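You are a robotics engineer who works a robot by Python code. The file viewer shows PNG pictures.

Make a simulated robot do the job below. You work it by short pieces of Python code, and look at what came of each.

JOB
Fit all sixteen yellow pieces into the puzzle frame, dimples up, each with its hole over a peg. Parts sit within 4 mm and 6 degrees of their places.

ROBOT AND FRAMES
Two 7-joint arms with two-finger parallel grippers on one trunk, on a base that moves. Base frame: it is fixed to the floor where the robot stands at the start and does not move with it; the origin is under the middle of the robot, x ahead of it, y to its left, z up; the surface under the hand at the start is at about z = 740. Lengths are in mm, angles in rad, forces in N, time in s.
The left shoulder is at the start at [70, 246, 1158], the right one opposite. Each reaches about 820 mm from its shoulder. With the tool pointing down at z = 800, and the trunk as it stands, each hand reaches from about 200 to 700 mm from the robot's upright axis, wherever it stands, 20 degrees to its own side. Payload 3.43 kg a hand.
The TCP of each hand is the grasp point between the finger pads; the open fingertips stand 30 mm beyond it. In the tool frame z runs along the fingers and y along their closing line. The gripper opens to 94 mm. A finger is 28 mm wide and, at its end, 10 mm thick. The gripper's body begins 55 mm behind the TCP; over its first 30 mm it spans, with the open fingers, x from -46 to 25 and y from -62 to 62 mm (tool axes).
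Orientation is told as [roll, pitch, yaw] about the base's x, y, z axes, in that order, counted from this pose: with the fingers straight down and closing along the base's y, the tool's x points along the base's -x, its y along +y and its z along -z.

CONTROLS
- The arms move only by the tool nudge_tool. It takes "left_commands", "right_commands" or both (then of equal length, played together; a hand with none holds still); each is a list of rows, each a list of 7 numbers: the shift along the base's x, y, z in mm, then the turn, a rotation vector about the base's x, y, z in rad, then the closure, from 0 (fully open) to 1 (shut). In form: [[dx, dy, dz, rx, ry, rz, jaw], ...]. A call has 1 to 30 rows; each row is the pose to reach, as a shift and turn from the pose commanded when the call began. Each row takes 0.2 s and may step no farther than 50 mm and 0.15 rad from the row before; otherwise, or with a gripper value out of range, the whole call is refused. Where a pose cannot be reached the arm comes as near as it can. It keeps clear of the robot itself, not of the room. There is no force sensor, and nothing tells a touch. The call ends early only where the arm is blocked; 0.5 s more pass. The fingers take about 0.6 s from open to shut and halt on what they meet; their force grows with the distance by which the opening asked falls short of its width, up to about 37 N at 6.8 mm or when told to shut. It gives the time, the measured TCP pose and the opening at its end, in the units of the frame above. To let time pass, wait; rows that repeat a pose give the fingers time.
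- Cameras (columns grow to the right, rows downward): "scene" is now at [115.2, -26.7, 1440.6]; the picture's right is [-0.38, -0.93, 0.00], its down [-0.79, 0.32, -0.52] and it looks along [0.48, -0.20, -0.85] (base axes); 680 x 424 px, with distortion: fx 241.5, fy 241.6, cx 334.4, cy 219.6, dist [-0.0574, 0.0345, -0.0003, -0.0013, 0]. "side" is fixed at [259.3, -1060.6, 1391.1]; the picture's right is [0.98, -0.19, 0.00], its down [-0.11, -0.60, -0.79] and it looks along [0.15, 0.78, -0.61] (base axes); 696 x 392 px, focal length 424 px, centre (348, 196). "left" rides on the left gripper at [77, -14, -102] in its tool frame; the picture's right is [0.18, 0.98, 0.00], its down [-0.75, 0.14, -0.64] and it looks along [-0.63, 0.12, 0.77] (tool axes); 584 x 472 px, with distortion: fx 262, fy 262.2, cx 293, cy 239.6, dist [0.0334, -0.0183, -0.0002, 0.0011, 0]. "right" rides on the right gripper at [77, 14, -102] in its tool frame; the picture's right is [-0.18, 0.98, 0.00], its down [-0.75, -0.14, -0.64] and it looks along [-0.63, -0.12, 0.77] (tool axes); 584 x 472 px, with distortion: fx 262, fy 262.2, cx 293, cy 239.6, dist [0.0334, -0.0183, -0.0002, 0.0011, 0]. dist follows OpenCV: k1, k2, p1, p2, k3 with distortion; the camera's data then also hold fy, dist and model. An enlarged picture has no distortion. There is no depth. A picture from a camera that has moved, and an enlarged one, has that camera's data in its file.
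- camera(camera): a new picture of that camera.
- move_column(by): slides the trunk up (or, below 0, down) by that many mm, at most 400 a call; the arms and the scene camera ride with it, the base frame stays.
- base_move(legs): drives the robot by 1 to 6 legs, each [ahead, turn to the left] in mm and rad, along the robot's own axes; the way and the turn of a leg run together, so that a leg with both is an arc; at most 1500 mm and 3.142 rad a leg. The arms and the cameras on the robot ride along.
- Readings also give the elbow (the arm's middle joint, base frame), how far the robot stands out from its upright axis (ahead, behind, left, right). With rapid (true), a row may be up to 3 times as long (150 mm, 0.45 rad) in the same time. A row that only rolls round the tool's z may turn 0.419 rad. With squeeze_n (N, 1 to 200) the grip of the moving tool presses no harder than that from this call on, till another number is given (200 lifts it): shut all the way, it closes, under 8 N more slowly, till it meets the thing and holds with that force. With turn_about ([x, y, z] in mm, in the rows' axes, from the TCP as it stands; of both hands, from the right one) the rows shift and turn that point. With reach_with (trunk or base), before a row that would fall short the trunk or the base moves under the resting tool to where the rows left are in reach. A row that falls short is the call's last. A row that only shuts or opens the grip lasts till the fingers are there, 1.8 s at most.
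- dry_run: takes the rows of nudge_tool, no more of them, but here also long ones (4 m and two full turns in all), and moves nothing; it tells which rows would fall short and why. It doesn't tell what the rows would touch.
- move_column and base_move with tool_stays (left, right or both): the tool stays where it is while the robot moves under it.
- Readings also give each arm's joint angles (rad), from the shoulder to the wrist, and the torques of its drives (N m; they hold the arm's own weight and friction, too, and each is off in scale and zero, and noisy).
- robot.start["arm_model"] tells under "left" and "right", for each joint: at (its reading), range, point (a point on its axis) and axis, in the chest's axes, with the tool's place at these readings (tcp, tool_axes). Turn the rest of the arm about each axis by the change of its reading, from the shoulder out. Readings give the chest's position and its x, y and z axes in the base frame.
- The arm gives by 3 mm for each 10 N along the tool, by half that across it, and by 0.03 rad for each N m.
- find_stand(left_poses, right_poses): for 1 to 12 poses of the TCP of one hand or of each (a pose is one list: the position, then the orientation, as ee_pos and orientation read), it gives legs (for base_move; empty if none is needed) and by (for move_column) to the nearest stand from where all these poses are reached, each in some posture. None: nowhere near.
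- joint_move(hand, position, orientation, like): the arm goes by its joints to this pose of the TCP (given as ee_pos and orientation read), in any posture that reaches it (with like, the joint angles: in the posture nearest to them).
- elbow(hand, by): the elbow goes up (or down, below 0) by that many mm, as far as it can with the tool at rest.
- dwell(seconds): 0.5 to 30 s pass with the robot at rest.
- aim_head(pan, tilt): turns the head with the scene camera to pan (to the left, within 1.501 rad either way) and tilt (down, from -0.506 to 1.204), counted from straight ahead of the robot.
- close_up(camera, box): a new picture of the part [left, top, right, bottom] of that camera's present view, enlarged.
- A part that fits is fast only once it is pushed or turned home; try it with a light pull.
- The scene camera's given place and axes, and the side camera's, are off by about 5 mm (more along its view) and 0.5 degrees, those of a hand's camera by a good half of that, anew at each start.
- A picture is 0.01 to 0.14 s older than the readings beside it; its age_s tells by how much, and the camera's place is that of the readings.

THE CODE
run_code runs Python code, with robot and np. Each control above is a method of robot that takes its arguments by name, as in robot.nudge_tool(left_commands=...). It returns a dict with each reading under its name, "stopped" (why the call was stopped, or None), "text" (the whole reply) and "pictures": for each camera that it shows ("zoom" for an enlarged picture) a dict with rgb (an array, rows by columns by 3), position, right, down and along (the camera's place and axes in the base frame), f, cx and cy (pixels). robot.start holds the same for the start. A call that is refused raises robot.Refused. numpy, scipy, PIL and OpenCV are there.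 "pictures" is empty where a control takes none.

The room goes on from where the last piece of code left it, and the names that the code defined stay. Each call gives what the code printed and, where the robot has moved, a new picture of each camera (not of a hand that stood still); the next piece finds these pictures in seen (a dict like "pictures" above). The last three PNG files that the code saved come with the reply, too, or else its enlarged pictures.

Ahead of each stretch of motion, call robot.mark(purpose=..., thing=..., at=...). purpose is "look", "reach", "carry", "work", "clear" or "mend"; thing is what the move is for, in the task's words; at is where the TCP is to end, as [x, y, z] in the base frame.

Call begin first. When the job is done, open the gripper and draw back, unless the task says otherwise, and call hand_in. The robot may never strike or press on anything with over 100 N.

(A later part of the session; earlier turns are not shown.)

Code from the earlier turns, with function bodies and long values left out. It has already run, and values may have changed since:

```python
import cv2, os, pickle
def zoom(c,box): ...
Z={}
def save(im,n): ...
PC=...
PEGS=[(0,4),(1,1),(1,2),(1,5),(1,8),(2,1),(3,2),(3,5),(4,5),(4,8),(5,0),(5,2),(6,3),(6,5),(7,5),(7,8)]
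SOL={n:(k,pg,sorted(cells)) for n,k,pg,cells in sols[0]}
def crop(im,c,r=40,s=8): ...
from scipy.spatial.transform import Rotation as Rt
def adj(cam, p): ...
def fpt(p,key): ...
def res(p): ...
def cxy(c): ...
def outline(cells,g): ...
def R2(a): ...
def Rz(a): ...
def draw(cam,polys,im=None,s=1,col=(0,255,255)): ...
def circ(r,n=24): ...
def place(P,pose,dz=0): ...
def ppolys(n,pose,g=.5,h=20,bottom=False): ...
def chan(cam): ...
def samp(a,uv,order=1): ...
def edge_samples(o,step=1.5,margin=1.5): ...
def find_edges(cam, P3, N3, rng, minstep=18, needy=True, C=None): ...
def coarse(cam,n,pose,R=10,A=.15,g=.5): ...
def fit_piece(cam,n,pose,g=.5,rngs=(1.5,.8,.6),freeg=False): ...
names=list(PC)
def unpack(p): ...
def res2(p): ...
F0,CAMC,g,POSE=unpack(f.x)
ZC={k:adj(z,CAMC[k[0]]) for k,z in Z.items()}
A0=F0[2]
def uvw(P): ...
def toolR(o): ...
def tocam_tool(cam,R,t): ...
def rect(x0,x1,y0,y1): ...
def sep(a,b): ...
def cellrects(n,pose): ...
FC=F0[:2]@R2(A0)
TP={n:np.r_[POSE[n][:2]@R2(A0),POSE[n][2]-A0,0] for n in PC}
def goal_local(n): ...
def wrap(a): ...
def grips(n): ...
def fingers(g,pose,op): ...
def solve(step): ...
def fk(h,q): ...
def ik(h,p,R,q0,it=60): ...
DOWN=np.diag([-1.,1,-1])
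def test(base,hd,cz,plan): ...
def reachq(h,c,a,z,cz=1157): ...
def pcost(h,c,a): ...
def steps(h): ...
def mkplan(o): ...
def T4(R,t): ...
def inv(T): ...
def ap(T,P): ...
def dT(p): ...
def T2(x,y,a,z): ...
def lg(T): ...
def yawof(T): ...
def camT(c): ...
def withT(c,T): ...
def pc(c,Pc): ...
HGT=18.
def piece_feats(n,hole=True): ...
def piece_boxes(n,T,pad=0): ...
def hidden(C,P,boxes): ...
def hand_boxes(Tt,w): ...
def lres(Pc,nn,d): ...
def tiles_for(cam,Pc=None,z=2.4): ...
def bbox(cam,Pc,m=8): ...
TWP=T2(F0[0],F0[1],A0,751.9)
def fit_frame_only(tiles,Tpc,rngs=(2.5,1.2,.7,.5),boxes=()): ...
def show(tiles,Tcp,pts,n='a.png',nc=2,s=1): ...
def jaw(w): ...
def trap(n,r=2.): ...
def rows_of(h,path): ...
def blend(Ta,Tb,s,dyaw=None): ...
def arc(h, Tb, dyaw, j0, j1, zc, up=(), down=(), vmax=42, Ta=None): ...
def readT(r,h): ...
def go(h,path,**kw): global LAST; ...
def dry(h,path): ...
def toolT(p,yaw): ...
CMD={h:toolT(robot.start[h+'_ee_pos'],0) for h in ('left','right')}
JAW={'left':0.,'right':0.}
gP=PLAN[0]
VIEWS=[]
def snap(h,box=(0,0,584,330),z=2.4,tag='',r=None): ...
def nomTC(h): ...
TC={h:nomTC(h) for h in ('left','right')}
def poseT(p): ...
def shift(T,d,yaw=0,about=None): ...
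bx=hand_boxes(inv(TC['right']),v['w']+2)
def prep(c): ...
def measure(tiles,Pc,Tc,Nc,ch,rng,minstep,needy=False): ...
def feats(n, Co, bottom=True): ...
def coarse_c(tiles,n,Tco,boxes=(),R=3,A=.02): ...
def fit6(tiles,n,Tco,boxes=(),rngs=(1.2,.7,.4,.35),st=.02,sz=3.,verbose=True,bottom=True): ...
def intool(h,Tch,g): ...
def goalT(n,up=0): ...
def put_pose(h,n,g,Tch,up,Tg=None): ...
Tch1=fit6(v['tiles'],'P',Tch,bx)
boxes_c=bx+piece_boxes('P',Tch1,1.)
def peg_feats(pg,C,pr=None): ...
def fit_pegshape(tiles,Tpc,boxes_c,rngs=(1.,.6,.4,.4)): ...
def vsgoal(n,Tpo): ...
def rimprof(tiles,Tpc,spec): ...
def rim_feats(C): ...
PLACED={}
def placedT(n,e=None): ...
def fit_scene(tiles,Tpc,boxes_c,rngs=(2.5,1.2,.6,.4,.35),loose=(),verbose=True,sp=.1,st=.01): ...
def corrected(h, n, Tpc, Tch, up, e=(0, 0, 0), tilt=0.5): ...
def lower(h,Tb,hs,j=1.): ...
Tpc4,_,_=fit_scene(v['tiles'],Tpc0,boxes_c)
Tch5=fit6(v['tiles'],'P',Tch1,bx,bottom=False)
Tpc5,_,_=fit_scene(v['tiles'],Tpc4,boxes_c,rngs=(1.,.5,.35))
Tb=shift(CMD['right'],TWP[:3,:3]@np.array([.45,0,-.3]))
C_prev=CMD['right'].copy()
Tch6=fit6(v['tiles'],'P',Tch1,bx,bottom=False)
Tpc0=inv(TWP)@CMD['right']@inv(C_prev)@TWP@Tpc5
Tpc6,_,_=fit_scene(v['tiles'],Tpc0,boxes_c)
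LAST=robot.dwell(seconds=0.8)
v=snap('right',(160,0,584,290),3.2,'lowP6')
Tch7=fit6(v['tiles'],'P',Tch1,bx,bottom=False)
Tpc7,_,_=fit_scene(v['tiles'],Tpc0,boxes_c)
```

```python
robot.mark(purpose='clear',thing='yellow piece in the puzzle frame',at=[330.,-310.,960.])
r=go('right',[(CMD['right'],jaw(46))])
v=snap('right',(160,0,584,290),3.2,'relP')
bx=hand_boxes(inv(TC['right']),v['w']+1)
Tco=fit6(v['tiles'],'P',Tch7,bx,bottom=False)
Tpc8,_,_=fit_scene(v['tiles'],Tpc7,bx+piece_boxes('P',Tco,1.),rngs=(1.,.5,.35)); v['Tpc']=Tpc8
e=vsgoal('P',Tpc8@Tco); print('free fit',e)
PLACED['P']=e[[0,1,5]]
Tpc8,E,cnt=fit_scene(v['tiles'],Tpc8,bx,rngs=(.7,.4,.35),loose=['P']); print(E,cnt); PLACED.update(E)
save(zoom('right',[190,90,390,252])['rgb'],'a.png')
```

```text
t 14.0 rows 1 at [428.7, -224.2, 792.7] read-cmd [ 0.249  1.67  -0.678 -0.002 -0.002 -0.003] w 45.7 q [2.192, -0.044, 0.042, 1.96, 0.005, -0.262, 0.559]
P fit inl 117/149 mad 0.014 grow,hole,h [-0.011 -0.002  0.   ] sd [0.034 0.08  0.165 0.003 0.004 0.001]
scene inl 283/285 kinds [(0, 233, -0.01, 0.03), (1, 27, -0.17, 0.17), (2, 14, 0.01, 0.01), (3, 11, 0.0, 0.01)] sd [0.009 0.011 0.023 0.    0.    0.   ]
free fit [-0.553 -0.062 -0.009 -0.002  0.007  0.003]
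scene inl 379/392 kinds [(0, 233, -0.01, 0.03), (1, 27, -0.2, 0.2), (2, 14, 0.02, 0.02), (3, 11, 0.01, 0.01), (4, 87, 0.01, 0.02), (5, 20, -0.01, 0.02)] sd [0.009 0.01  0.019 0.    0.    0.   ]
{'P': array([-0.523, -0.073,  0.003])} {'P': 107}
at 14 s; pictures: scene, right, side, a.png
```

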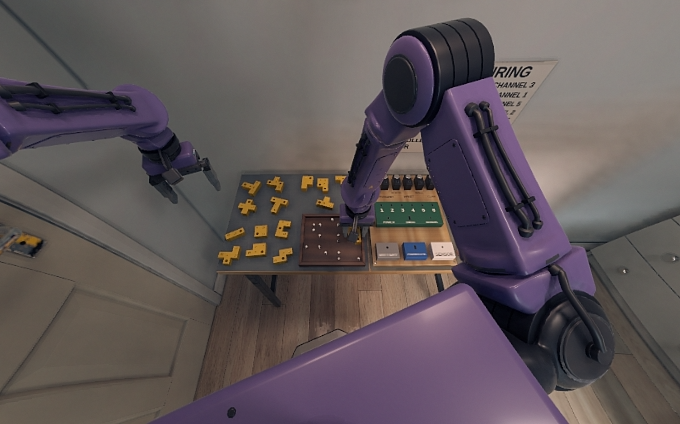

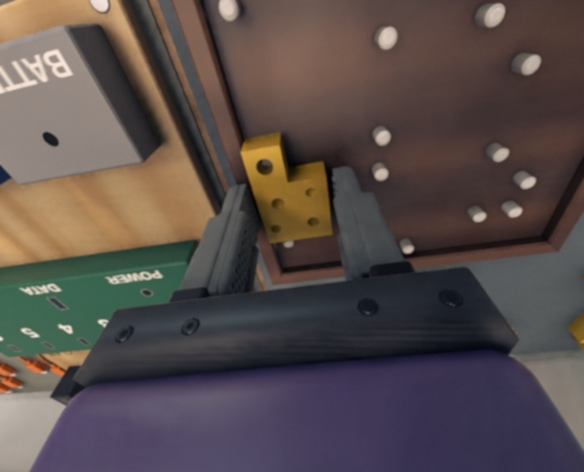

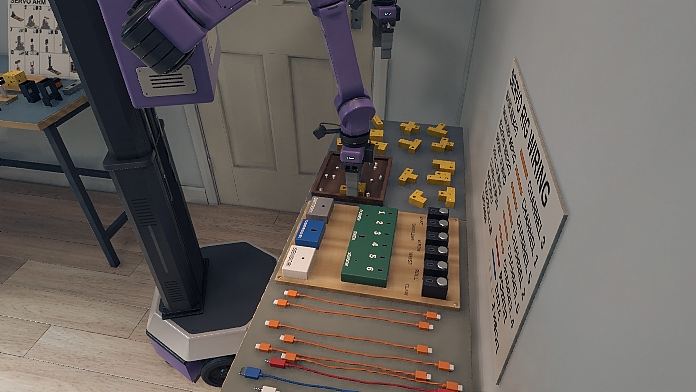

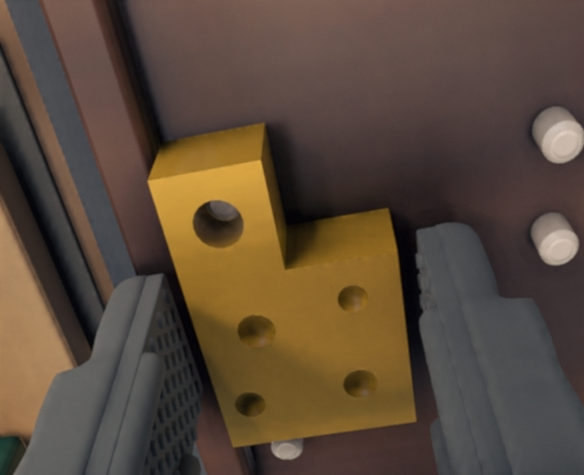

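```python
Tb=toolT([320,-320,960],0.)
path=arc('right',Tb,wrap(0-yawof(T4(CMD['right'][:3,:3]@DOWN,[0,0,0]))),JAW['right'],JAW['right'],None,up=(8,32))
r=dry('right',path)
if 'every row' in r['text']: r=go('right',path)
# plan
h='left'; G3={}
for n in PC:
    if n=='P': continue
    best={}
    for g in grips(n):
        fp,c,a=fingers(g,TP[n],5.5); a=wrap(a)
        body=np.vstack([rect(-25,48,-62,62),rect(-103,-50,-38,38),circ(52)])@R2(a).T+c
        if body[:,0].max()>760: continue
        if min(sep(f,rect(-90,90,-100,100)+FC) for f in fp)<2: continue
        fq,c2,a2=fingers(g,goal_local(n),3); a2=wrap(a2+1e-6)
        ng=sum(1<<i for i,m in enumerate(names) if m!=n and np.linalg.norm(TP[m][:2]-c)<130 and min(sep(f,r) for f in fp for r in cellrects(m,TP[m]))<2.5)
        bl=sum(1<<i for i,m in enumerate(names) if m!=n and min(sep(f,r) for f in fq for r in cellrects(m,goal_local(m)))<2.5)
        for aa in (a,a-2*np.pi*np.sign(a)):
          for bb in (a2,a2-2*np.pi*np.sign(a2)):
            if abs(aa)>3.5 or abs(bb)>3.5 or abs(aa-bb)>3.7: continue
            cost=pcost(h,c,aa)+pcost(h,c2+FC,bb)+.06*abs(aa-bb)+.012*g['off']+.03*max(0,g['off']-9)+.02*max(0,19-g['both'])+.01*g['offc']+.006*max(0,body[:,0].max()-745)
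            key=(ng,bl,round(aa,2),round(bb,2))
            if cost<3 and (key not in best or cost<best[key]['cost']): best[key]=dict(g,cost=cost,pick=aa,put=bb,pc=c,qc=c2,needgone=ng,block=bl,h=h,n=n)
    G3[n]=list(best.values())
own={c:n for n in SOL for c in SOL[n][2]}
NB={n:[sum(1<<names.index(m) for m in {own.get((r+d[0],q+d[1])) for r,q in SOL[n][2]}-{None,n}) for d in ((-1,0),(1,0),(0,-1),(0,1))] for n in SOL}
GA={n:{k:np.array([g[k] for g in G3[n]]) for k in ('cost','pick','put','needgone','block')} for n in G3}
def ev(order,s0,y0,full=False):
    s=s0; V=np.zeros(1); py=np.array([y0]); back=[]; extra=0
    for n in order:
        A=GA[n]; c=A['cost']+.7*((s&A['block'])>0)+50*(((~s)&A['needgone'])>0)
        M=V[:,None]+.07*np.abs(py[:,None]-A['pick'][None]); back.append(M.argmin(0)); V=M.min(0)+c; py=A['put']
        nb=[bool(s&m) for m in NB[n]]; extra+=.18*((nb[0]&nb[1])+(nb[2]&nb[3])*1.); s|=1<<names.index(n)
    if not full: return V.min()+extra
    i=V.argmin(); out=[]
    for n,b in zip(order[::-1],back[::-1]): out.append(G3[n][i]); i=b[i]
    return out[::-1]
rng_=np.random.default_rng(0); s0=1<<names.index('P'); res_=[]
for rep in range(5):
    o=list(rng_.permutation([n for n in names if n!='P'])); c=ev(o,s0,-.4); bo=(c,o)
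    for it in range(7000):
        Tm=.35*(1-it/7000)**2+.01; o2=list(o); x=o2.pop(rng_.integers(15)); o2.insert(rng_.integers(15),x); c2=ev(o2,s0,-.4)
        if c2<c or rng_.random()<np.exp((c-c2)/Tm): o,c=o2,c2
        if c<bo[0]: bo=(c,o)
    res_.append(bo); print(round(bo[0],2),''.join(bo[1]))
def listplan(o,s0,y0):
    s=s0; pl=[]
    for g in ev(o,s0,y0,True):
        n=str(g['n']); g=dict(g,drop=bool(s&g['block'])); pl.append(g); nb=[bool(s&m) for m in NB[n]]
        print(n,'DROP' if g['drop'] else 'free','nb',''.join(k for k,b in zip('TBLR',nb) if b),'w',g['w'],'both',g['both'],'off %.0f'%g['off'],'pick %.2f put %.2f'%(g['pick'],g['put']),np.round(g['pc']),np.round(g['qc']),'blk',''.join(m for k,m in enumerate(names) if g['block']>>k&1),'gone',''.join(m for k,m in enumerate(names) if g['needgone']>>k&1),'%.2f'%g['cost']); s|=1<<names.index(n)
    return pl
PLAN=listplan(min(res_)[1],s0,-.4)
```

```text
dry: every row is in reach
t 17.1 rows 9 at [320.2, -319.0, 960.1] read-cmd [ 0.2    1.     0.1    0.003 -0.    -0.002] w 45.7 q [2.957, 0.061, -0.274, 2.485, 0.124, -0.534, -0.131]
8.21 KFENIAOHJLCBDGM
8.26 KFEINOHJLACBDGM
8.21 KFENIAOHJLCBDGM
8.26 KFEINHOJALCBDGM
8.26 OKFNEIHJALCBDGM
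K free nb  w 39.0 both 28.5 off 0 pick 0.10 put -1.57 [495. 250.] [40. 30.] blk CFHM gone  0.15
F free nb BR w 59.0 both 17.5 off 10 pick -1.58 put 0.00 [688.  36.] [77. 60.] blk H gone  0.38
E free nb TR w 39.0 both 18.5 off 5 pick -0.02 put 0.00 [693. 110.] [ 4. 70.] blk M gone F 0.15
N free nb B w 59.0 both 18.5 off 7 pick 0.10 put 0.00 [425. 254.] [ 56. -60.] blk L gone  0.18
I free nb T w 39.0 both 20.5 off 0 pick 1.27 put 0.00 [612.  40.] [-50.  70.] blk AM gone  0.14
A free nb TL w 59.0 both 20.5 off 0 pick -0.35 put -1.57 [683. 320.] [-50.  40.] blk MO gone  0.14
O free nb BL w 39.0 both 18.5 off 11 pick 0.19 put -1.57 [427. 162.] [-60.  -6.] blk GJ gone  0.41
H free nb BL w 39.0 both 17.5 off 8 pick -0.43 put 1.57 [629. -38.] [60. -7.] blk CL gone  0.41
J free nb L w 19.0 both 28.5 off 0 pick 2.04 put -1.57 [486. 333.] [-70. -40.] blk DG gone  0.33
L free nb TBLR w 59.0 both 28.5 off 0 pick -1.72 put -1.57 [504. 180.] [ 50. -28.] blk BC gone  0.08
C free nb TLR w 59.0 both 17.5 off 2 pick 1.36 put 0.00 [591. 306.] [3. 0.] blk BM gone  0.25
B DROP nb TLR w 59.0 both 20.5 off 0 pick -0.19 put 0.00 [696. 228.] [-10. -40.] blk CDGP gone  0.09
D free nb TBL w 59.0 both 17.5 off 2 pick 1.28 put 0.00 [599. 216.] [-43. -60.] blk G gone  0.34
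G DROP nb TBLR w 59.0 both 13.5 off 2 pick -0.03 put 0.00 [708. -23.] [-41. -20.] blk BDO gone  0.45
M DROP nb TBLR w 59.0 both 20.5 off 0 pick -0.03 put -3.14 [411. 338.] [-10.  40.] blk CEGIO gone  0.28
at 17 s; pictures: scene, right, side
```

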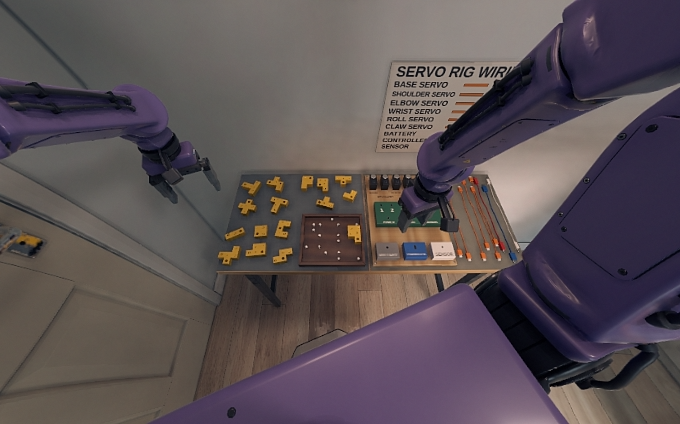

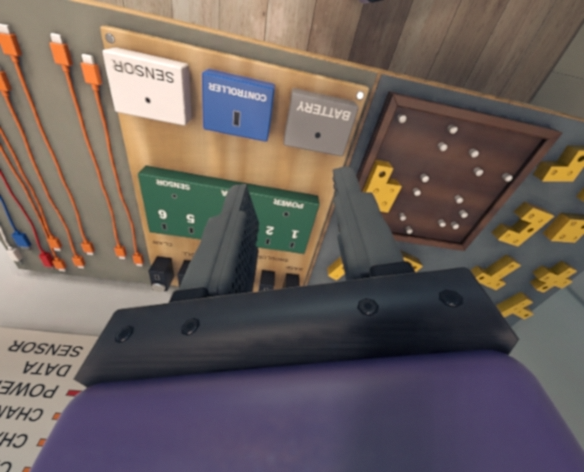

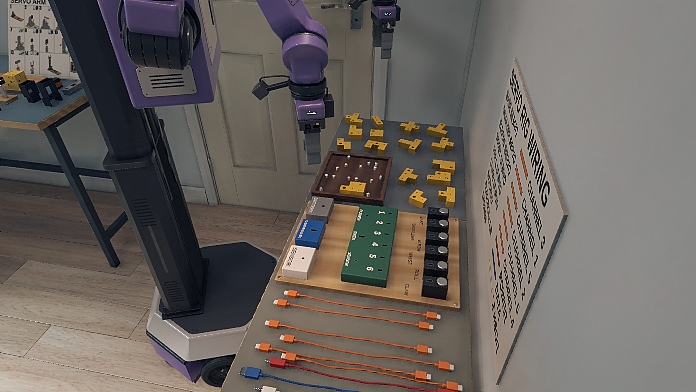

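```python
robot.mark(purpose='reach',thing='square yellow piece',at=[552.,50.,780.])
r=robot.base_move(legs=[[0,-0.78]],tool_stays='left'); LAST=r; print(r['text'])
```

```text
t: 24.5
left_ee_pos: [582.5, 152.0, 998.8]
left_orientation: [-0.004, 0.0, 0.007]
left_grip_width: 94.0
left_joint angles: [2.967, 0.278, -0.813, 2.107, 0.134, -0.833, 0.216]
left_joint torques: [4.13, -9.46, 0.25, -5.2, -0.24, 0.27, -0.02]
left_elbow: [341.4, 149.2, 1422.4]
right_ee_pos: [6.4, -452.4, 959.8]
right_orientation: [0.0, 0.0, -0.775]
right_grip_width: 45.7
right_joint angles: [2.958, 0.058, -0.276, 2.487, 0.129, -0.538, -0.14]
right_joint torques: [7.9, -1.74, 0.04, -3.89, 0.09, -0.03, 0.03]
right_elbow: [-82.2, -300.4, 1438.0]
trunk travel left (down, up): [-737.0, 103.0]
robot x, y, heading: [-2.3, 0.2, -0.781]
stands out: [374.0, 272.0, 578.0, 369.0]
chest position: [0.5, -0.8, 1156.7]
chest axes: [[0.7135, -0.7007, -0.0001], [0.7007, 0.7135, 0.0], [0.0001, -0.0001, 1.0]]
head pan, tilt: [-0.389, 1.021]
at 25 s; pictures: scene, right, side
```

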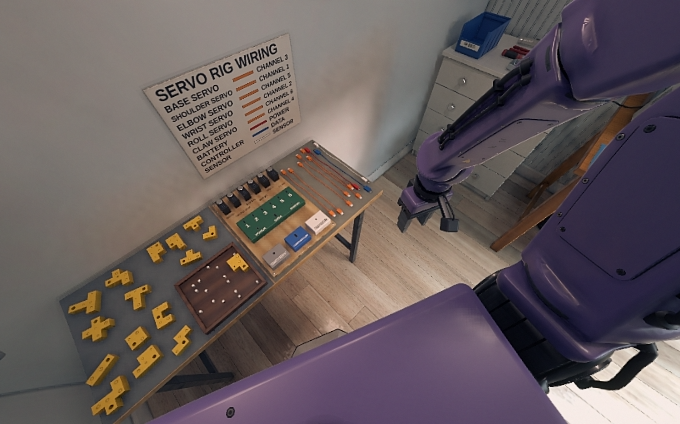

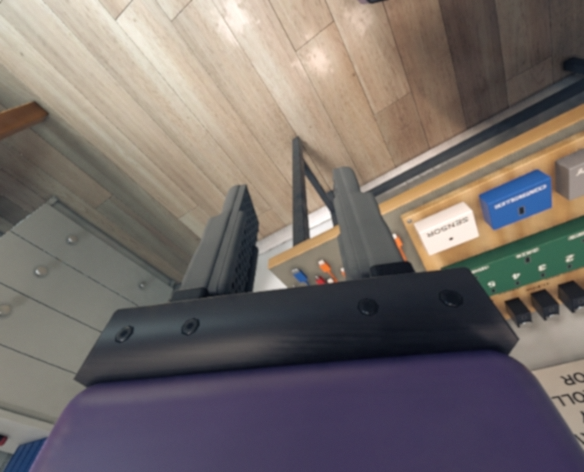

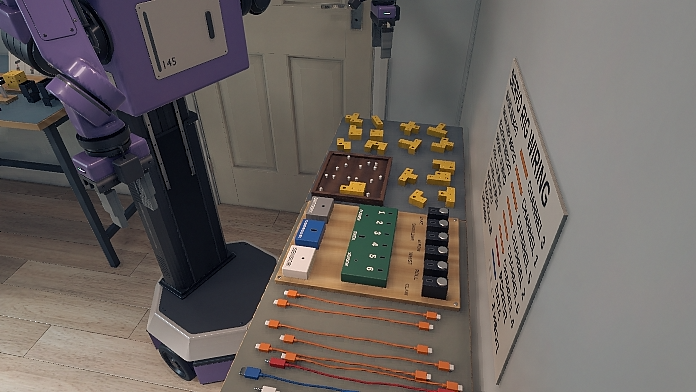

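```python
TWP=T2(F0[0],F0[1],A0,750.4)
ZT=8.
MAP={n:inv(TWP)@poseT(POSE[n]) for n in PC if n!='P'}
MAP={n:np.array([T[0,3],T[1,3],yawof(T)]) for n,T in MAP.items()}
def mapT(n): m=MAP[n]; return T2(m[0],m[1],m[2],ZT)
def fit_view(tiles,Tpc,ns,boxes_c=(),frame=True,rngs=(2.,1.,.5),st=.01,sp=1.,verbose=True,dz=.0001):
    # camera pose against frame and table pieces (poses free with prior sp)
    global MAP
    Ti0=inv(Tpc); p=np.zeros(7+3*len(ns)); pri=np.tile([sp,sp,sp/30],len(ns)); M0=np.array([MAP[n] for n in ns])
    for rng in rngs:
        Ti=Ti0@dT(p); C=inv(Ti)[:3,3]; R=Ti[:3,:3].T; G=[]; M=M0+p[7:].reshape(-1,3)
        def add(P,Tn,Nn,ch,ms,sg,idx):
            nn,d,ok=measure(tiles,ap(Ti,P),Tn@R,Nn@R,ch,rng,ms); ok&=~hidden(np.zeros(3),ap(Ti,P),boxes_c)
            if idx<0: ok&=~hidden(C,P,sum([piece_boxes(n,placedT(n),.5) for n in PLACED],[]))
            if ok.any(): G.append((P[ok],nn[ok],d[ok],np.full(ok.sum(),sg),np.full(ok.sum(),idx)))
        if frame:
            F=[peg_feats(pg,C) for pg in PEGS]; P,Tn,Nn,K=[np.concatenate([f[i] for f in F]) for i in range(4)]; add(P,Tn,Nn,'_B',10,.2,-1)
        for i,n in enumerate(ns):
            T=T2(*M[i],ZT+p[6]); P,Tn,Nn,K=feats(n,ap(inv(T),C),False); r3=T[:3,:3].T; add(ap(T,P),Tn@r3,Nn@r3,'_Y',10,.1,i)
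        P,nn,d,sg,idx=[np.concatenate([g[i] for g in G]) for i in range(5)]; cen=np.vstack([M,np.zeros(3)])[idx]; p0=p.copy()
        def res(p):
            e=np.vstack([(p-p0)[7:].reshape(-1,3),np.zeros(3)])[idx]; Q=P.copy(); q=P-cen
            Q[:,0]+=e[:,0]-e[:,2]*q[:,1]; Q[:,1]+=e[:,1]+e[:,2]*q[:,0]; Q[:,2]+=(idx>=0)*(p-p0)[6]
            return np.r_[lres(ap(Ti0@dT(p),Q),nn,d)/sg,p[3:5]/st,p[6]/dz,p[7:]/pri]
        for it in range(8):
            r=res(p); J=np.stack([(res(p+np.eye(len(p))[k]*1e-5)-r)/1e-5 for k in range(len(p))],1) if it in (0,3) else J
            w=np.ones(len(r)); sc=max(1.5,rng/.1*.5*(.55**it)); w[:len(P)]=1/(1+(r[:len(P)]/sc)**2); Hh=J.T@(J*w[:,None]); p=p-np.linalg.solve(Hh,J.T@(w*r))
    r=res(p)[:len(P)]*sg; cnt={n:int(((idx==i)&(np.abs(r)<.2)).sum()) for i,n in enumerate(ns)}
    if verbose: print('view inl %d/%d mad %.3f dz %.2f'%((np.abs(r)<.25).sum(),len(r),np.median(np.abs(r)),p[6]),cnt)
    return inv(Ti0@dT(p)),{n:M0[i]+p[7+3*i:10+3*i] for i,n in enumerate(ns)},cnt
ns=list(MAP)
# scene camera from the first stand
tl=[Z[k] for k in ('s1','s2','s3','s4')]
for t in tl:
    for k in [k for k in t if k.startswith('_')]: del t[k]
T1,M1,_=fit_view(tl,inv(TWP)@camT(ZC['s1']),ns,rngs=(3,2,1,.6),sp=3,dz=3)
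tl=tiles_for('scene',(55,205,275,424),6); Tg=camT(tl[0]); T0=inv(TWP)@Tg
for n in ns: MAP[n]=M1[n]
Tq=inv(T0)@mapT('I'); Tq2=coarse_c(tl,'I',Tq,R=14,A=0); print(lg(inv(Tq)@Tq2)); T0=mapT('I')@inv(Tq2)
T2_,M2,_=fit_view(tl,T0,ns,rngs=(4,3,2,1,.6),sp=3,dz=3)
for n in ns: print(n,M1[n],M2[n]-M1[n])
```

```text
view inl 2467/2627 mad 0.031 dz -1.47 {'A': 166, 'B': 167, 'C': 166, 'D': 171, 'E': 139, 'F': 106, 'G': 122, 'H': 117, 'I': 140, 'J': 118, 'K': 124, 'L': 174, 'M': 171, 'N': 149, 'O': 148}
[ 2.5  1.5 -0.   0.   0.   0. ]
view inl 2527/2688 mad 0.030 dz -1.72 {'A': 172, 'B': 170, 'C': 172, 'D': 172, 'E': 145, 'F': 145, 'G': 127, 'H': 120, 'I': 144, 'J': 120, 'K': 124, 'L': 173, 'M': 173, 'N': 149, 'O': 148}
A [221.324 321.055  -0.348] [0.033 0.246 0.   ]
B [231.238 230.502  -0.193] [-0.001  0.269  0.001]
C [142.872 291.269  -0.206] [-0.019  0.233  0.001]
D [141.346 167.062  -0.291] [0.052 0.171 0.001]
E [250.368  81.421  -0.022] [0.234 0.081 0.   ]
F [219.156  45.41   -0.005] [ 0.163 -0.132 -0.001]
G [230.084 -40.725  -0.026] [ 0.07  -0.141  0.001]
H [162.478 -67.817  -0.427] [ 0.139 -0.18   0.   ]
I [139.809  44.337  -0.304] [ 0.123 -0.168  0.   ]
J [ 25.939 297.768   0.472] [0.025 0.164 0.005]
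K [ 15.786 241.008   0.097] [-0.095  0.044  0.   ]
L [ 36.339 169.93   -0.152] [-0.078 -0.041  0.001]
M [-77.396 320.762  -0.032] [-0.194  0.012 -0.   ]
N [-47.352 216.009   0.101] [-0.242  0.013 -0.001]
O [-68.723 148.898   0.193] [-0.242 -0.076  0.001]
at 25 s; pictures: 183_zoom.png, 184_zoom.png, 185_zoom.png
```

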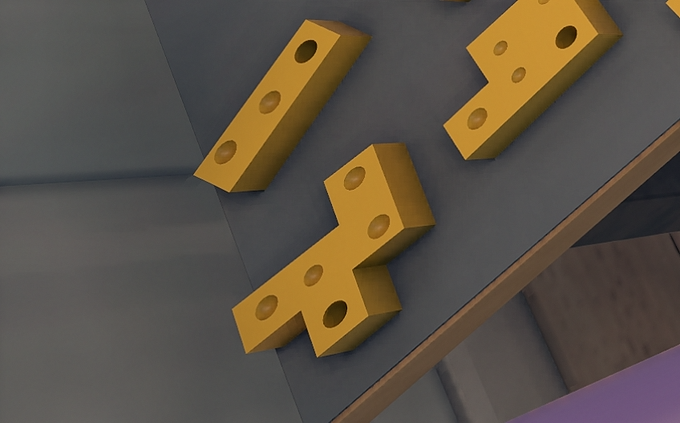

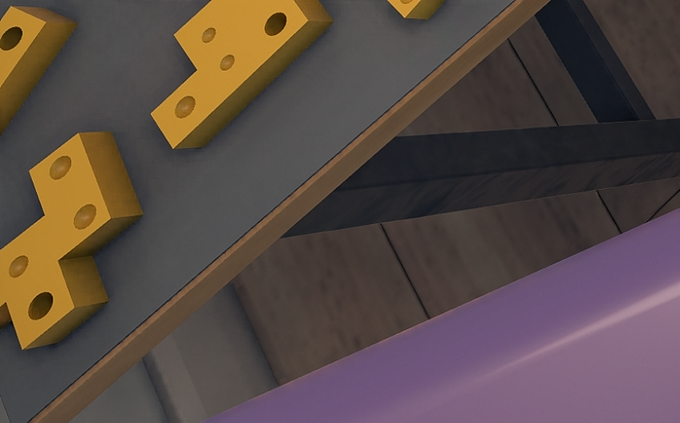

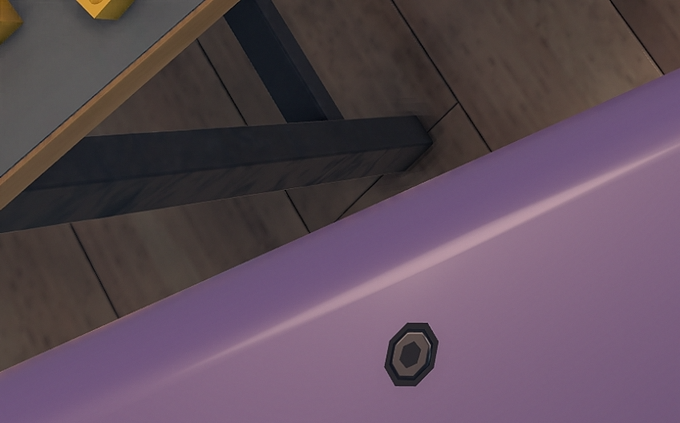

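```python
ZT=6.; MAP={n:(M1[n]+M2[n])/2 for n in ns}; TWP=T2(F0[0],F0[1],A0,751.5)
h='left'; CMD[h]=toolT([582.8,151.5,998.6],0.005)
def left_on_table(): return [n for n in MAP if n not in PLACED and n!=HELD]
HELD=None
def locate(v,ns,Tpc0,key=None,R=8,frame=False):
    bx=hand_boxes(inv(TC[v['h']]),v['w']+1)
    if key:
        Tq=inv(Tpc0)@mapT(key); Tpc0=mapT(key)@inv(coarse_c(v['tiles'],key,Tq,bx,R=R,A=0))
    T,M,cnt=fit_view(v['tiles'],Tpc0,ns,bx,frame=frame,rngs=(2.5,1.5,.8,.5),sp=.2)
    v['Tpc']=T; Tt=TWP@T@inv(TC[v['h']])
    print(v['tag'],'seen-read',Tt[:3,3]-v['Tr'][:3,3],Rt.from_matrix(Tt[:3,:3]@v['Tr'][:3,:3].T).as_rotvec(),'seen-cmd',Tt[:3,3]-v['cmd'][:3,3],Rt.from_matrix(Tt[:3,:3]@v['cmd'][:3,:3].T).as_rotvec())
    return T
v0=VIEWS[0]; locate(v0,ns,inv(TWP)@v0['Tr']@TC[h],'K')
v=snap(h,(0,0,360,240),3,'afterturn'); locate(v,ns,inv(TWP)@v['Tr']@TC[h],'K')
def pick_pose(g,depth=7.5):
    n=str(g['n']); T=TWP@mapT(n); c=ap(T,np.r_[g['c'],0]); yaw=yawof(T)+g['j']*np.pi/2; yaw=g['pick']+A0+wrap(yaw-g['pick']-A0)
    return toolT(c+[0,0,30-depth],yaw),yaw
g=PLAN[0]; Tb,yaw=pick_pose(g); Th=shift(Tb,[0,0,32]); YAW=0.005
path=arc(h,Th,yaw-YAW,0,jaw(g['w']+12),None,down=(20,6,0)); print(len(path),Tb[:3,3])
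r=dry(h,path)
if 'every row' in r['text']:
    r=go(h,path); YAW=yaw
    v=snap(h,(0,0,584,300),2.4,'hoverK'); T=locate(v,ns,inv(TWP)@v['Tr']@TC[h],'K',frame=True)
    Tco=fit6(v['tiles'],'K',inv(T)@mapT('K'),hand_boxes(inv(TC[h]),v['w']+1)); intool(h,Tco,g)
    tp=zoom(h,[205,150,375,287]); w=v['w']; pts=np.array([[x,s*w/2,30] for s in (1,-1) for x in np.linspace(-14,14,8)]+[[14,s*(w/2+y),30] for s in (1,-1) for y in (2,4,6,8,10)]+[[14,s*w/2,z] for s in (1,-1) for z in (25,20,15,10,5,0)])
    show([tp],inv(TC[h]),[(pts,(255,0,0))],'b.png',nc=1,s=2)
```

```text
view inl 1192/1192 mad 0.015 dz 0.00 {'A': 71, 'B': 63, 'C': 150, 'D': 161, 'E': 149, 'F': 68, 'G': 0, 'H': 0, 'I': 41, 'J': 122, 'K': 124, 'L': 130, 'M': 93, 'N': 20, 'O': 0}
start seen-read [-0.46   0.003 -0.228] [-0.001 -0.004 -0.006] seen-cmd [-0.46   0.003 -0.228] [-0.002 -0.002 -0.005]
view inl 1165/1189 mad 0.028 dz 0.00 {'A': 57, 'B': 65, 'C': 126, 'D': 161, 'E': 144, 'F': 69, 'G': 0, 'H': 0, 'I': 38, 'J': 122, 'K': 124, 'L': 132, 'M': 95, 'N': 21, 'O': 0}
afterturn seen-read [-0.049  0.735 -0.544] [-0.003 -0.001 -0.006] seen-cmd [-0.349  1.235 -0.344] [-0.007 -0.001 -0.004]
9 [552.219  49.604 780.   ]
dry: every row is in reach
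t 26.8 rows 9 at [550.8, 50.7, 812.5] read-cmd [-1.419  1.096  0.5   -0.008  0.005  0.004] w 51.1 q [2.36, 0.415, -0.384, 2.068, 0.089, -0.246, -0.023]
view inl 726/731 mad 0.015 dz -0.00 {'A': 0, 'B': 0, 'C': 0, 'D': 0, 'E': 0, 'F': 0, 'G': 0, 'H': 0, 'I': 66, 'J': 92, 'K': 117, 'L': 152, 'M': 141, 'N': 137, 'O': 0}
hoverK seen-read [ 0.885  0.507 -0.487] [-0.001 -0.003 -0.003] seen-cmd [-0.534  1.603  0.013] [-0.009  0.002  0.001]
K fit inl 150/150 mad 0.008 grow,hole,h [ 0.002  0.012 -0.244] sd [0.087 0.019 0.18  0.002 0.001 0.001]
grip centre in tool [-1.057 -0.782 54.494] yaw,tilts [ 0.002 -0.     0.012]
at 27 s; pictures: scene, left, side, b.png
```

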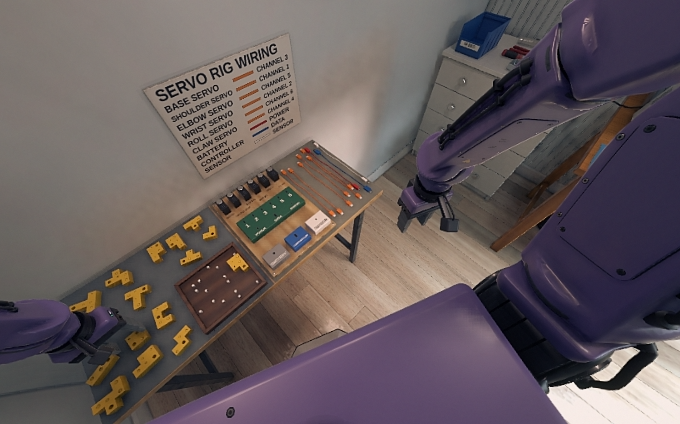

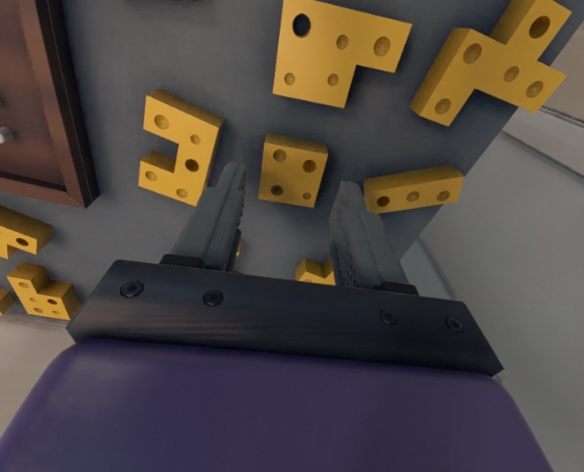

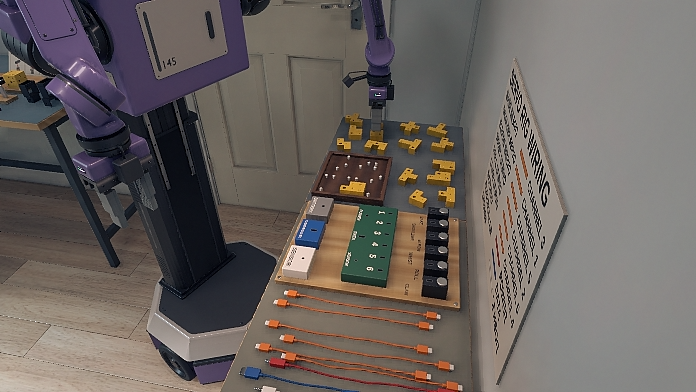

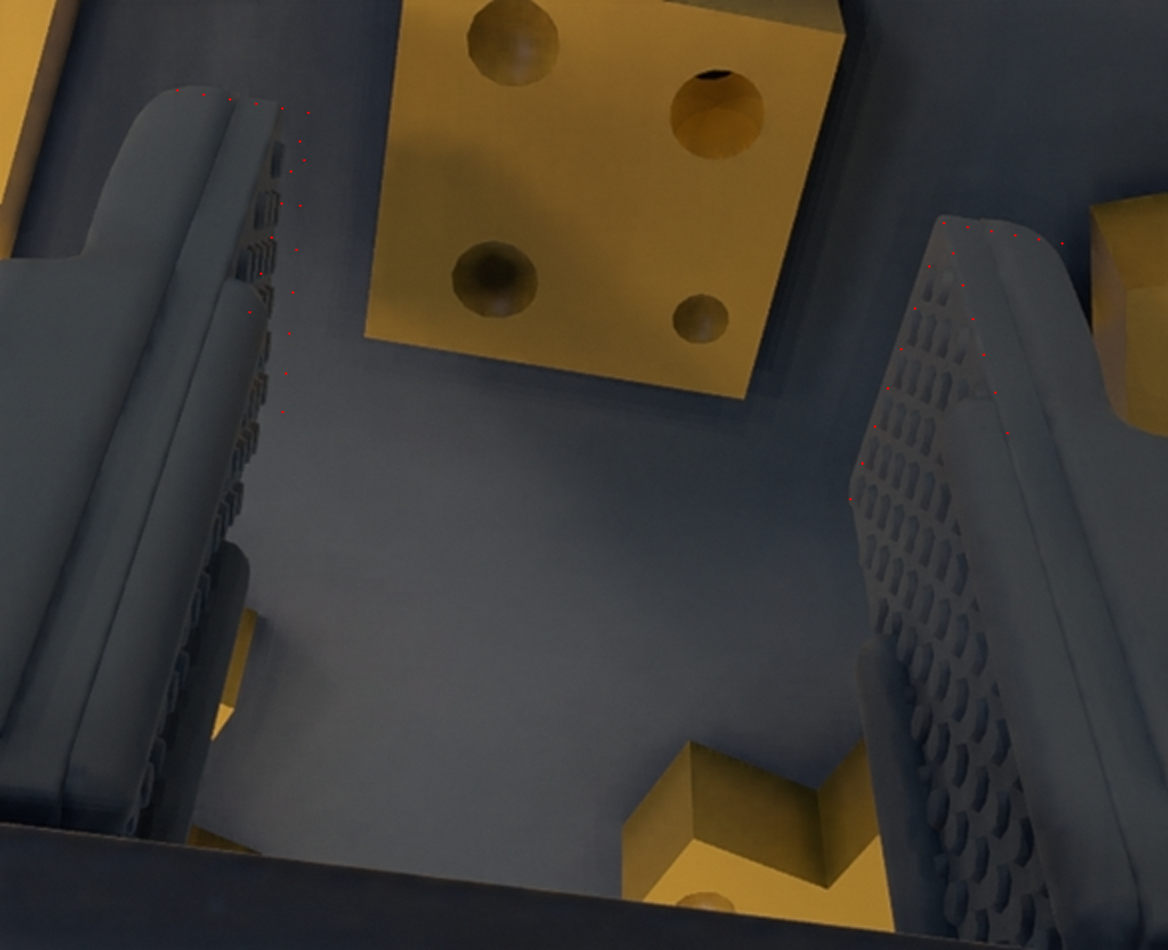

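```python
CMD[h]=T4(Rt.from_rotvec([-.006,.003,.002]).as_matrix()@CMD[h][:3,:3],CMD[h][:3,3]+[-.7,1.0,0])
path=[(blend(CMD[h],Tb,s),JAW[h]) for s in (.35,.75,.95,1)]
r=go(h,path)
v=snap(h,(60,0,520,260),2.4,'downK'); T=locate(v,ns,inv(TWP)@v['cmd']@TC[h],'K',R=3)
Tco=fit6(v['tiles'],'K',inv(T)@mapT('K'),hand_boxes(inv(TC[h]),v['w']+1)); intool(h,Tco,g)
r=go(h,[(Tb,1.)],squeeze_n=16); HELD='K'
v=snap(h,(190,110,390,280),2.9,'gripK'); bx=hand_boxes(inv(TC[h]),v['w']+2)
Tch=fit6(v['tiles'],'K',coarse_c(v['tiles'],'K',Tco,bx),bx); intool(h,Tch,g)
show(v['tiles'][:1],Tch,[(feats('K',inv(Tch)[:3,3])[0],(0,255,255))],s=2,nc=1)
```

```text
t 27.9 rows 4 at [553.7, 49.5, 780.8] read-cmd [ 1.481 -0.104  0.8    0.005 -0.001 -0.004] w 51.1 q [2.241, 0.435, -0.333, 2.009, 0.077, -0.185, -0.033]
view inl 499/499 mad 0.009 dz -0.00 {'A': 0, 'B': 0, 'C': 0, 'D': 0, 'E': 0, 'F': 0, 'G': 0, 'H': 0, 'I': 0, 'J': 88, 'K': 112, 'L': 122, 'M': 51, 'N': 126, 'O': 0}
downK seen-read [-1.183  0.35  -0.348] [-0.003 -0.001 -0.005] seen-cmd [0.297 0.246 0.452] [ 0.002 -0.002 -0.009]
K fit inl 149/150 mad 0.009 grow,hole,h [ 0.003 -0.007 -0.19 ] sd [0.088 0.021 0.147 0.002 0.001 0.001]
grip centre in tool [ 0.188 -0.396 22.938] yaw,tilts [0.011 0.002 0.001]
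t 28.8 rows 1 at [553.8, 49.4, 780.6] read-cmd [ 1.581 -0.204  0.6    0.003 -0.001 -0.004] w 38.8 q [2.239, 0.435, -0.332, 2.007, 0.077, -0.187, -0.033]
K fit inl 124/150 mad 0.009 grow,hole,h [-0.026 -0.035 -0.051] sd [0.132 0.036 0.229 0.002 0.002 0.001]
grip centre in tool [ 0.307 -1.249 22.836] yaw,tilts [ 0.005  0.    -0.004]
at 29 s; pictures: scene, left, side, a.png
```

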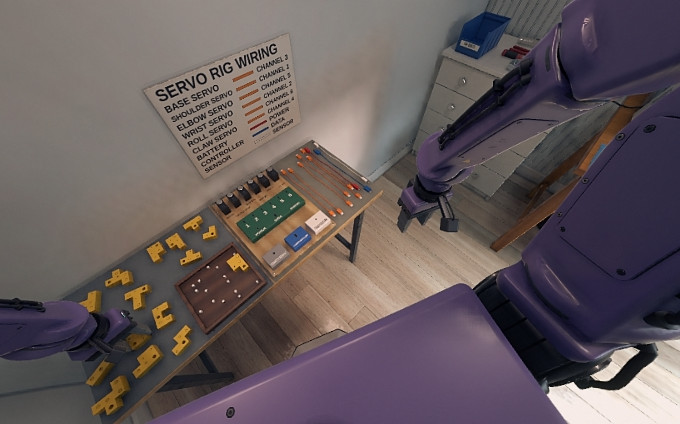

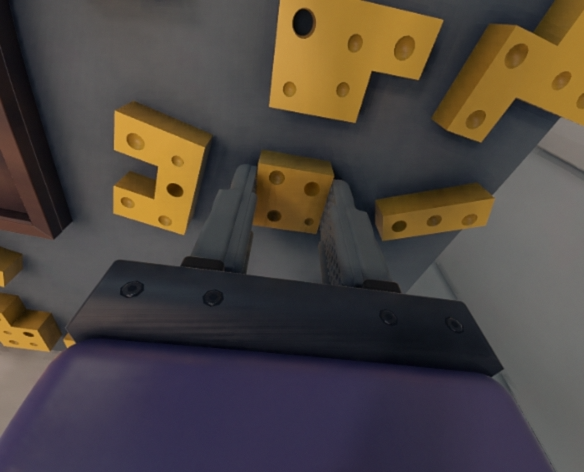

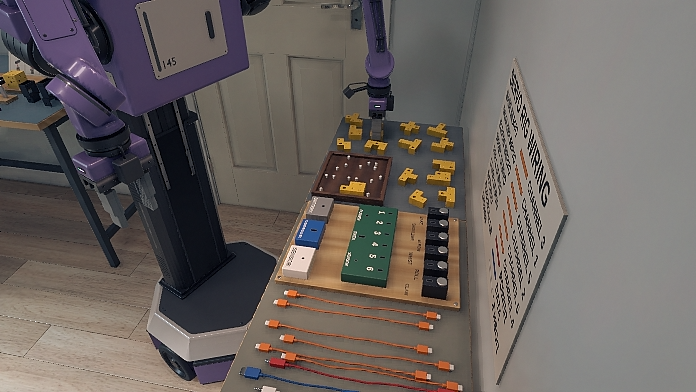

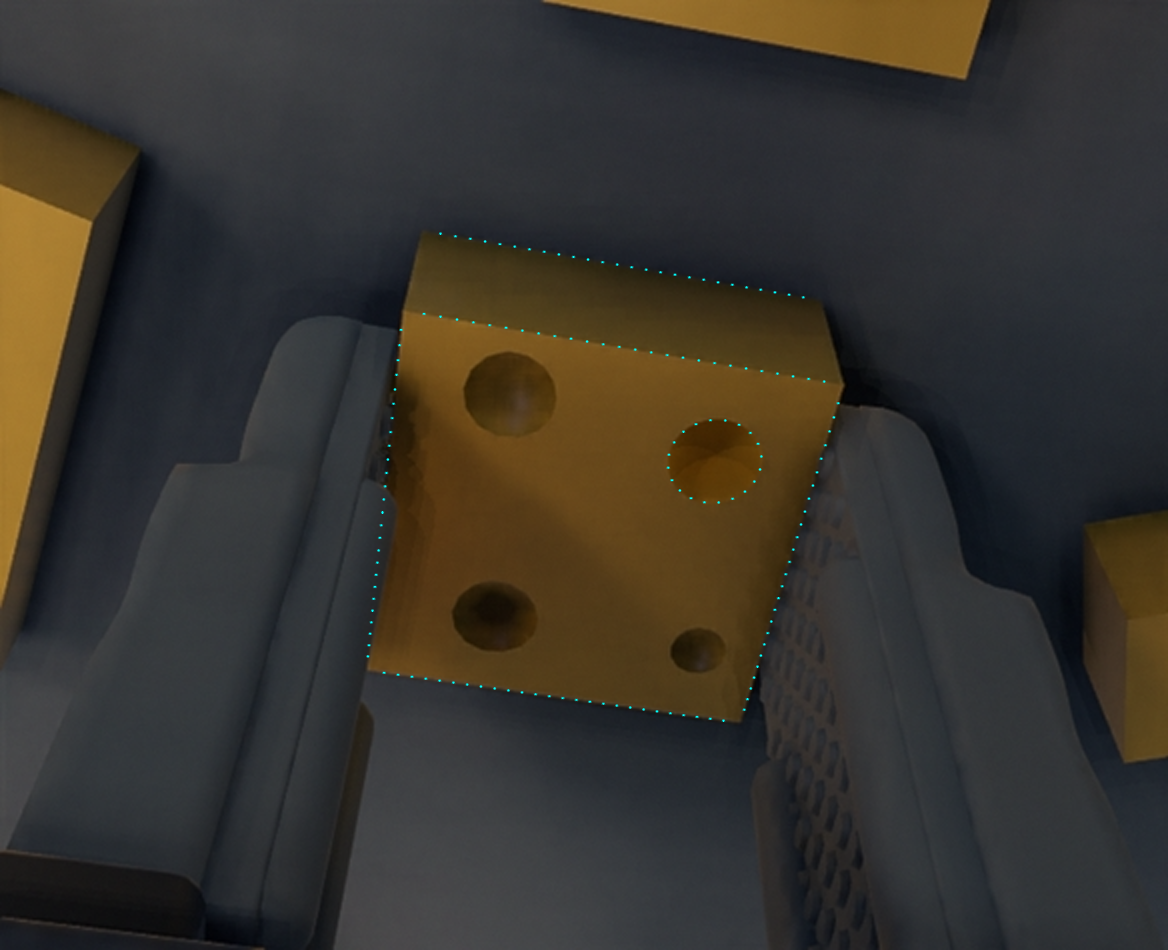

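```python
Dm=T4(DOWN@Rt.from_rotvec([-.001,-.002,-.005]).as_matrix()@DOWN,[0,0,0]); TC[h]=Dm@TC[h]
TC[h][1,3]-=ap(TC[h]@Tch,np.r_[g['c'],0])[1]; intool(h,Tch,g)
src=r'''
def cyaw(T): return yawof(T4(T[:3,:3]@DOWN,[0,0,0]))
LOG=[]
def cur(): return ST['g'],str(ST['g']['n'])
def seg_clear(n,e,others):
    # least gap between piece n at offset e and the given placed pieces
    A=ap(placedT(n,e),np.c_[outline(PC[n],.5),np.zeros(len(outline(PC[n],.5)))])[:,:2]; out={}
    for m in others:
        B=ap(placedT(m),np.c_[outline(PC[m],.5),np.zeros(len(outline(PC[m],.5)))])[:,:2]
        if np.linalg.norm(A.mean(0)-B.mean(0))>100: continue
        a=(A*100).astype(np.float32); b=(B*100).astype(np.float32)
        d=min(min(-cv2.pointPolygonTest(b,(float(x),float(y)),True) for x,y in a),min(-cv2.pointPolygonTest(a,(float(x),float(y)),True) for x,y in b))/100
        if d<4: out[m]=d
    return out
def rim_clear(n,e):
    o=outline(PC[n],.5); A=ap(placedT(n,e),np.c_[o,np.zeros(len(o))]); return min(80.08-np.abs(A[:,0]).max(),90.08-np.abs(A[:,1]).max())
def com_e(n,c):
    # offsets given at the piece's middle -> at its hole
    m=R2(goal_local(n)[2])@np.mean([cxy(x) for x in PC[n]],0); return np.array([c[0]+c[2]*m[1],c[1]-c[2]*m[0],c[2]])
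def e_com(n,e):
    m=R2(goal_local(n)[2])@np.mean([cxy(x) for x in PC[n]],0); return np.array([e[0]-e[2]*m[1],e[1]+e[2]*m[0],e[2]])
def best_e(n,low,cap=2.5,pull=.12,bias=(0,0)):
    from scipy.optimize import minimize
    def cost(c):
        c=np.r_[c[:2],c[2]/30]; e=com_e(n,c); d=list(seg_clear(n,e,PLACED).values())
        if low: d+=[rim_clear(n,e)+.35,.8-np.hypot(*e[:2])+.35]
        d=np.array(d+[cap]); return np.log(np.exp(-d/.25).sum())*.25+pull*((c[0]-bias[0])**2+(c[1]-bias[1])**2+(c[2]*40)**2)
    f=minimize(cost,np.zeros(3),method='Nelder-Mead',options=dict(initial_simplex=np.vstack([np.zeros(3),np.eye(3)*.3]),xatol=.01,fatol=.002))
    return com_e(n,np.r_[f.x[:2],f.x[2]/30])
def ff_offset(p,yaw):
    # what the camera saw minus what was commanded, from like poses
    if not LOG: return np.zeros(3),0.
    w=np.array([np.exp(-np.sum((L['p'][:2]-p[:2])**2)/2/110**2-(L['yaw']-yaw)**2/2/1.3**2) for L in LOG]); s=w.sum()+.3
    return w@np.array([L['d'] for L in LOG])/s, w@np.array([L['a'] for L in LOG])/s
def log(v):
    Tt=TWP@v['Tpc']@inv(TC[h]); rv=Rt.from_matrix(Tt[:3,:3]@v['cmd'][:3,:3].T).as_rotvec(); d=Tt[:3,3]-v['cmd'][:3,3]
    LOG.append(dict(p=v['cmd'][:3,3].copy(),yaw=YAW,d=d,a=rv[2],rv=rv,tag=v['tag'],q=v['q'])); print('   seen-cmd (u,v,z)',TWP[:3,:3].T@d,TWP[:3,:3].T@rv)
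def guessTpc():
    d,a=ff_offset(CMD[h][:3,3],YAW); return inv(TWP)@shift(CMD[h],d,a)@TC[h]
def carry(up,e):
    global YAW
    g,n=cur(); Tg=placedT(n,e).copy(); Tg[2,3]+=up
    Tb,yaw=put_pose(h,n,g,ST['Tch'],up,Tg); yaw=g['put']+A0+wrap(yaw-g['put']-A0); d,a=ff_offset(Tb[:3,3],yaw); Tb=shift(Tb,-d,-a)
    top=max(0,21-up)
    path=arc(h,Tb,yaw-a-YAW,1,1,max(836,Tb[2,3]+top+22),up=(6,27),down=(top+14,top+4,*([top*.45] if top>4 else []),1,0))
    for i in range(0,1):
        r=robot.dry_run(**{h+'_commands':rows_of(h,path[:30])})
        if 'every row' not in r['text']: print(r['text']); raise RuntimeError('reach')
    robot.mark(purpose='carry',thing='yellow piece to its place in the puzzle frame',at=[float(x) for x in Tb[:3,3]-[0,0,up]])
    go(h,path); YAW=yaw-a; ST['Tpc']=None
def look(tag,bottom=False,loose=(),held=True):
    g,n=cur(); T0=guessTpc() if ST['Tpc'] is None else inv(TWP)@CMD[h]@inv(ST['cmd'])@TWP@ST['Tpc']
    b=bbox(h,ap(inv(T0),np.array([[x,y,8] for x in np.linspace(-92,92,7) for y in np.linspace(-102,102,7)]))); b[3]=min(b[3],300)
    v=snap(h,b,2.8,tag+n); v['tiles']+=[zoom(h,[205,112,385,257])]; bx=hand_boxes(inv(TC[h]),v['w']+(2 if held else 1))
    Tch=fit6(v['tiles'],n,ST['Tch'],bx,bottom=bottom,rngs=(.8,.5,.35,.3) if held else (1.5,1.,.5,.35),st=.01,sz=.5 if held else 1.)
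    Tpc,E,cnt=fit_scene(v['tiles'],T0,bx+piece_boxes(n,Tch,1.),loose=loose); v['Tpc']=Tpc
    mv={m:np.round(e_com(m,E[m]-PLACED[m]),3) for m in E if np.abs((E[m]-PLACED[m])*[1,1,30]).max()>.12}
    if mv: print('   moved',mv,cnt)
    PLACED.update(E); log(v)
    dd=lg(inv(ST['Tch'])@Tch); ST.update(Tch=Tch,Tpc=Tpc,cmd=CMD[h].copy(),v=v)
    x=vsgoal(n,Tpc@Tch); Tpo=Tpc@Tch; mid=ap(Tpo,np.array([0,0,-12.]))-placedT(n,(0,0,0))[:3,3]; e=np.array([mid[0],mid[1],x[5]]); ST['e']=e
    zz=ap(Tpo,np.c_[outline(PC[n],.5),np.full(len(outline(PC[n],.5)),-HGT)])[:,2]; ST['z']=zz
    print(tag,n,'middle off',e_com(n,e),'bottom z %.2f..%.2f'%(zz.min(),zz.max()),'tilt',x[3:5],'slip',dd,'\n   gaps',{k:round(d,2) for k,d in seg_clear(n,e,PLACED).items()},'rim %.2f peg %.2f'%(rim_clear(n,e),.8-np.hypot(*e[:2])))
    return v
def overlay(v,name='a.png'):
    g,n=cur(); t=zoom(h,[150,70,440,304]); Ti=inv(v['Tpc'])
    pts=[(ap(v['Tpc']@ST['Tch'],feats(n,inv(ST['Tch'])[:3,3],False)[0]),(255,0,0))]+[(ap(placedT(m),feats(m,np.array([0,0,1e4]),False)[0]),(0,255,255)) for m in PLACED if m!=n]
    show([t],Ti,pts,name,nc=1,s=2)
def step(up,e,hs,gain=1.,tilt=0.):
    global YAW
    g,n=cur(); Tb=corrected(h,n,ST['Tpc'],ST['Tch'],up,e,tilt)
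    if gain!=1:
        Tf=blend(CMD[h],Tb,gain); Tf[2,3]=Tb[2,3]; Tb=Tf
    print('   step',TWP[:3,:3].T@(Tb[:3,3]-CMD[h][:3,3]),round(wrap(cyaw(Tb)-cyaw(CMD[h])),4)); YAW+=wrap(cyaw(Tb)-cyaw(CMD[h]))
    go(h,lower(h,Tb,hs))
'''
open('lib5.py','w').write(src); exec(src)
ST=dict(g=g,Tch=Tch,Tpc=None)
log(VIEWS[-2])
carry(12,(0,0,0)); v=look('hover',bottom=True); overlay(v)
```

```text
grip centre in tool [ 0.267  0.    22.835] yaw,tilts [-0.    -0.002 -0.005]
   seen-cmd (u,v,z) [ 0.304 -0.927  0.448] [ 0.003  0.001 -0.004]
t 33.1 rows 20 at [488.1, -142.8, 803.5] read-cmd [-1.894  0.349 -0.74  -0.001 -0.005  0.001] w 38.7 q [2.197, 0.147, 0.101, 1.904, -0.436, -0.386, -0.623]
K fit inl 102/150 mad 0.010 grow,hole,h [-0.015 -0.08   0.07 ] sd [0.112 0.035 0.198 0.004 0.002 0.002]
scene inl 269/290 kinds [(0, 169, -0.01, 0.05), (1, 44, -0.11, 0.11), (2, 39, 0.04, 0.06), (3, 38, -0.06, 0.07)] sd [0.013 0.012 0.03  0.    0.    0.   ]
   seen-cmd (u,v,z) [-0.366 -1.578 -0.27 ] [-0.002 -0.003  0.   ]
hover K middle off [-0.308 -1.424  0.004] bottom z 11.61..11.79 tilt [-0.002 -0.002] slip [-0.064 -0.007  0.121  0.004  0.002  0.003] 
   gaps {} rim 20.81 peg -0.63
at 33 s; pictures: scene, left, side, a.png
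```

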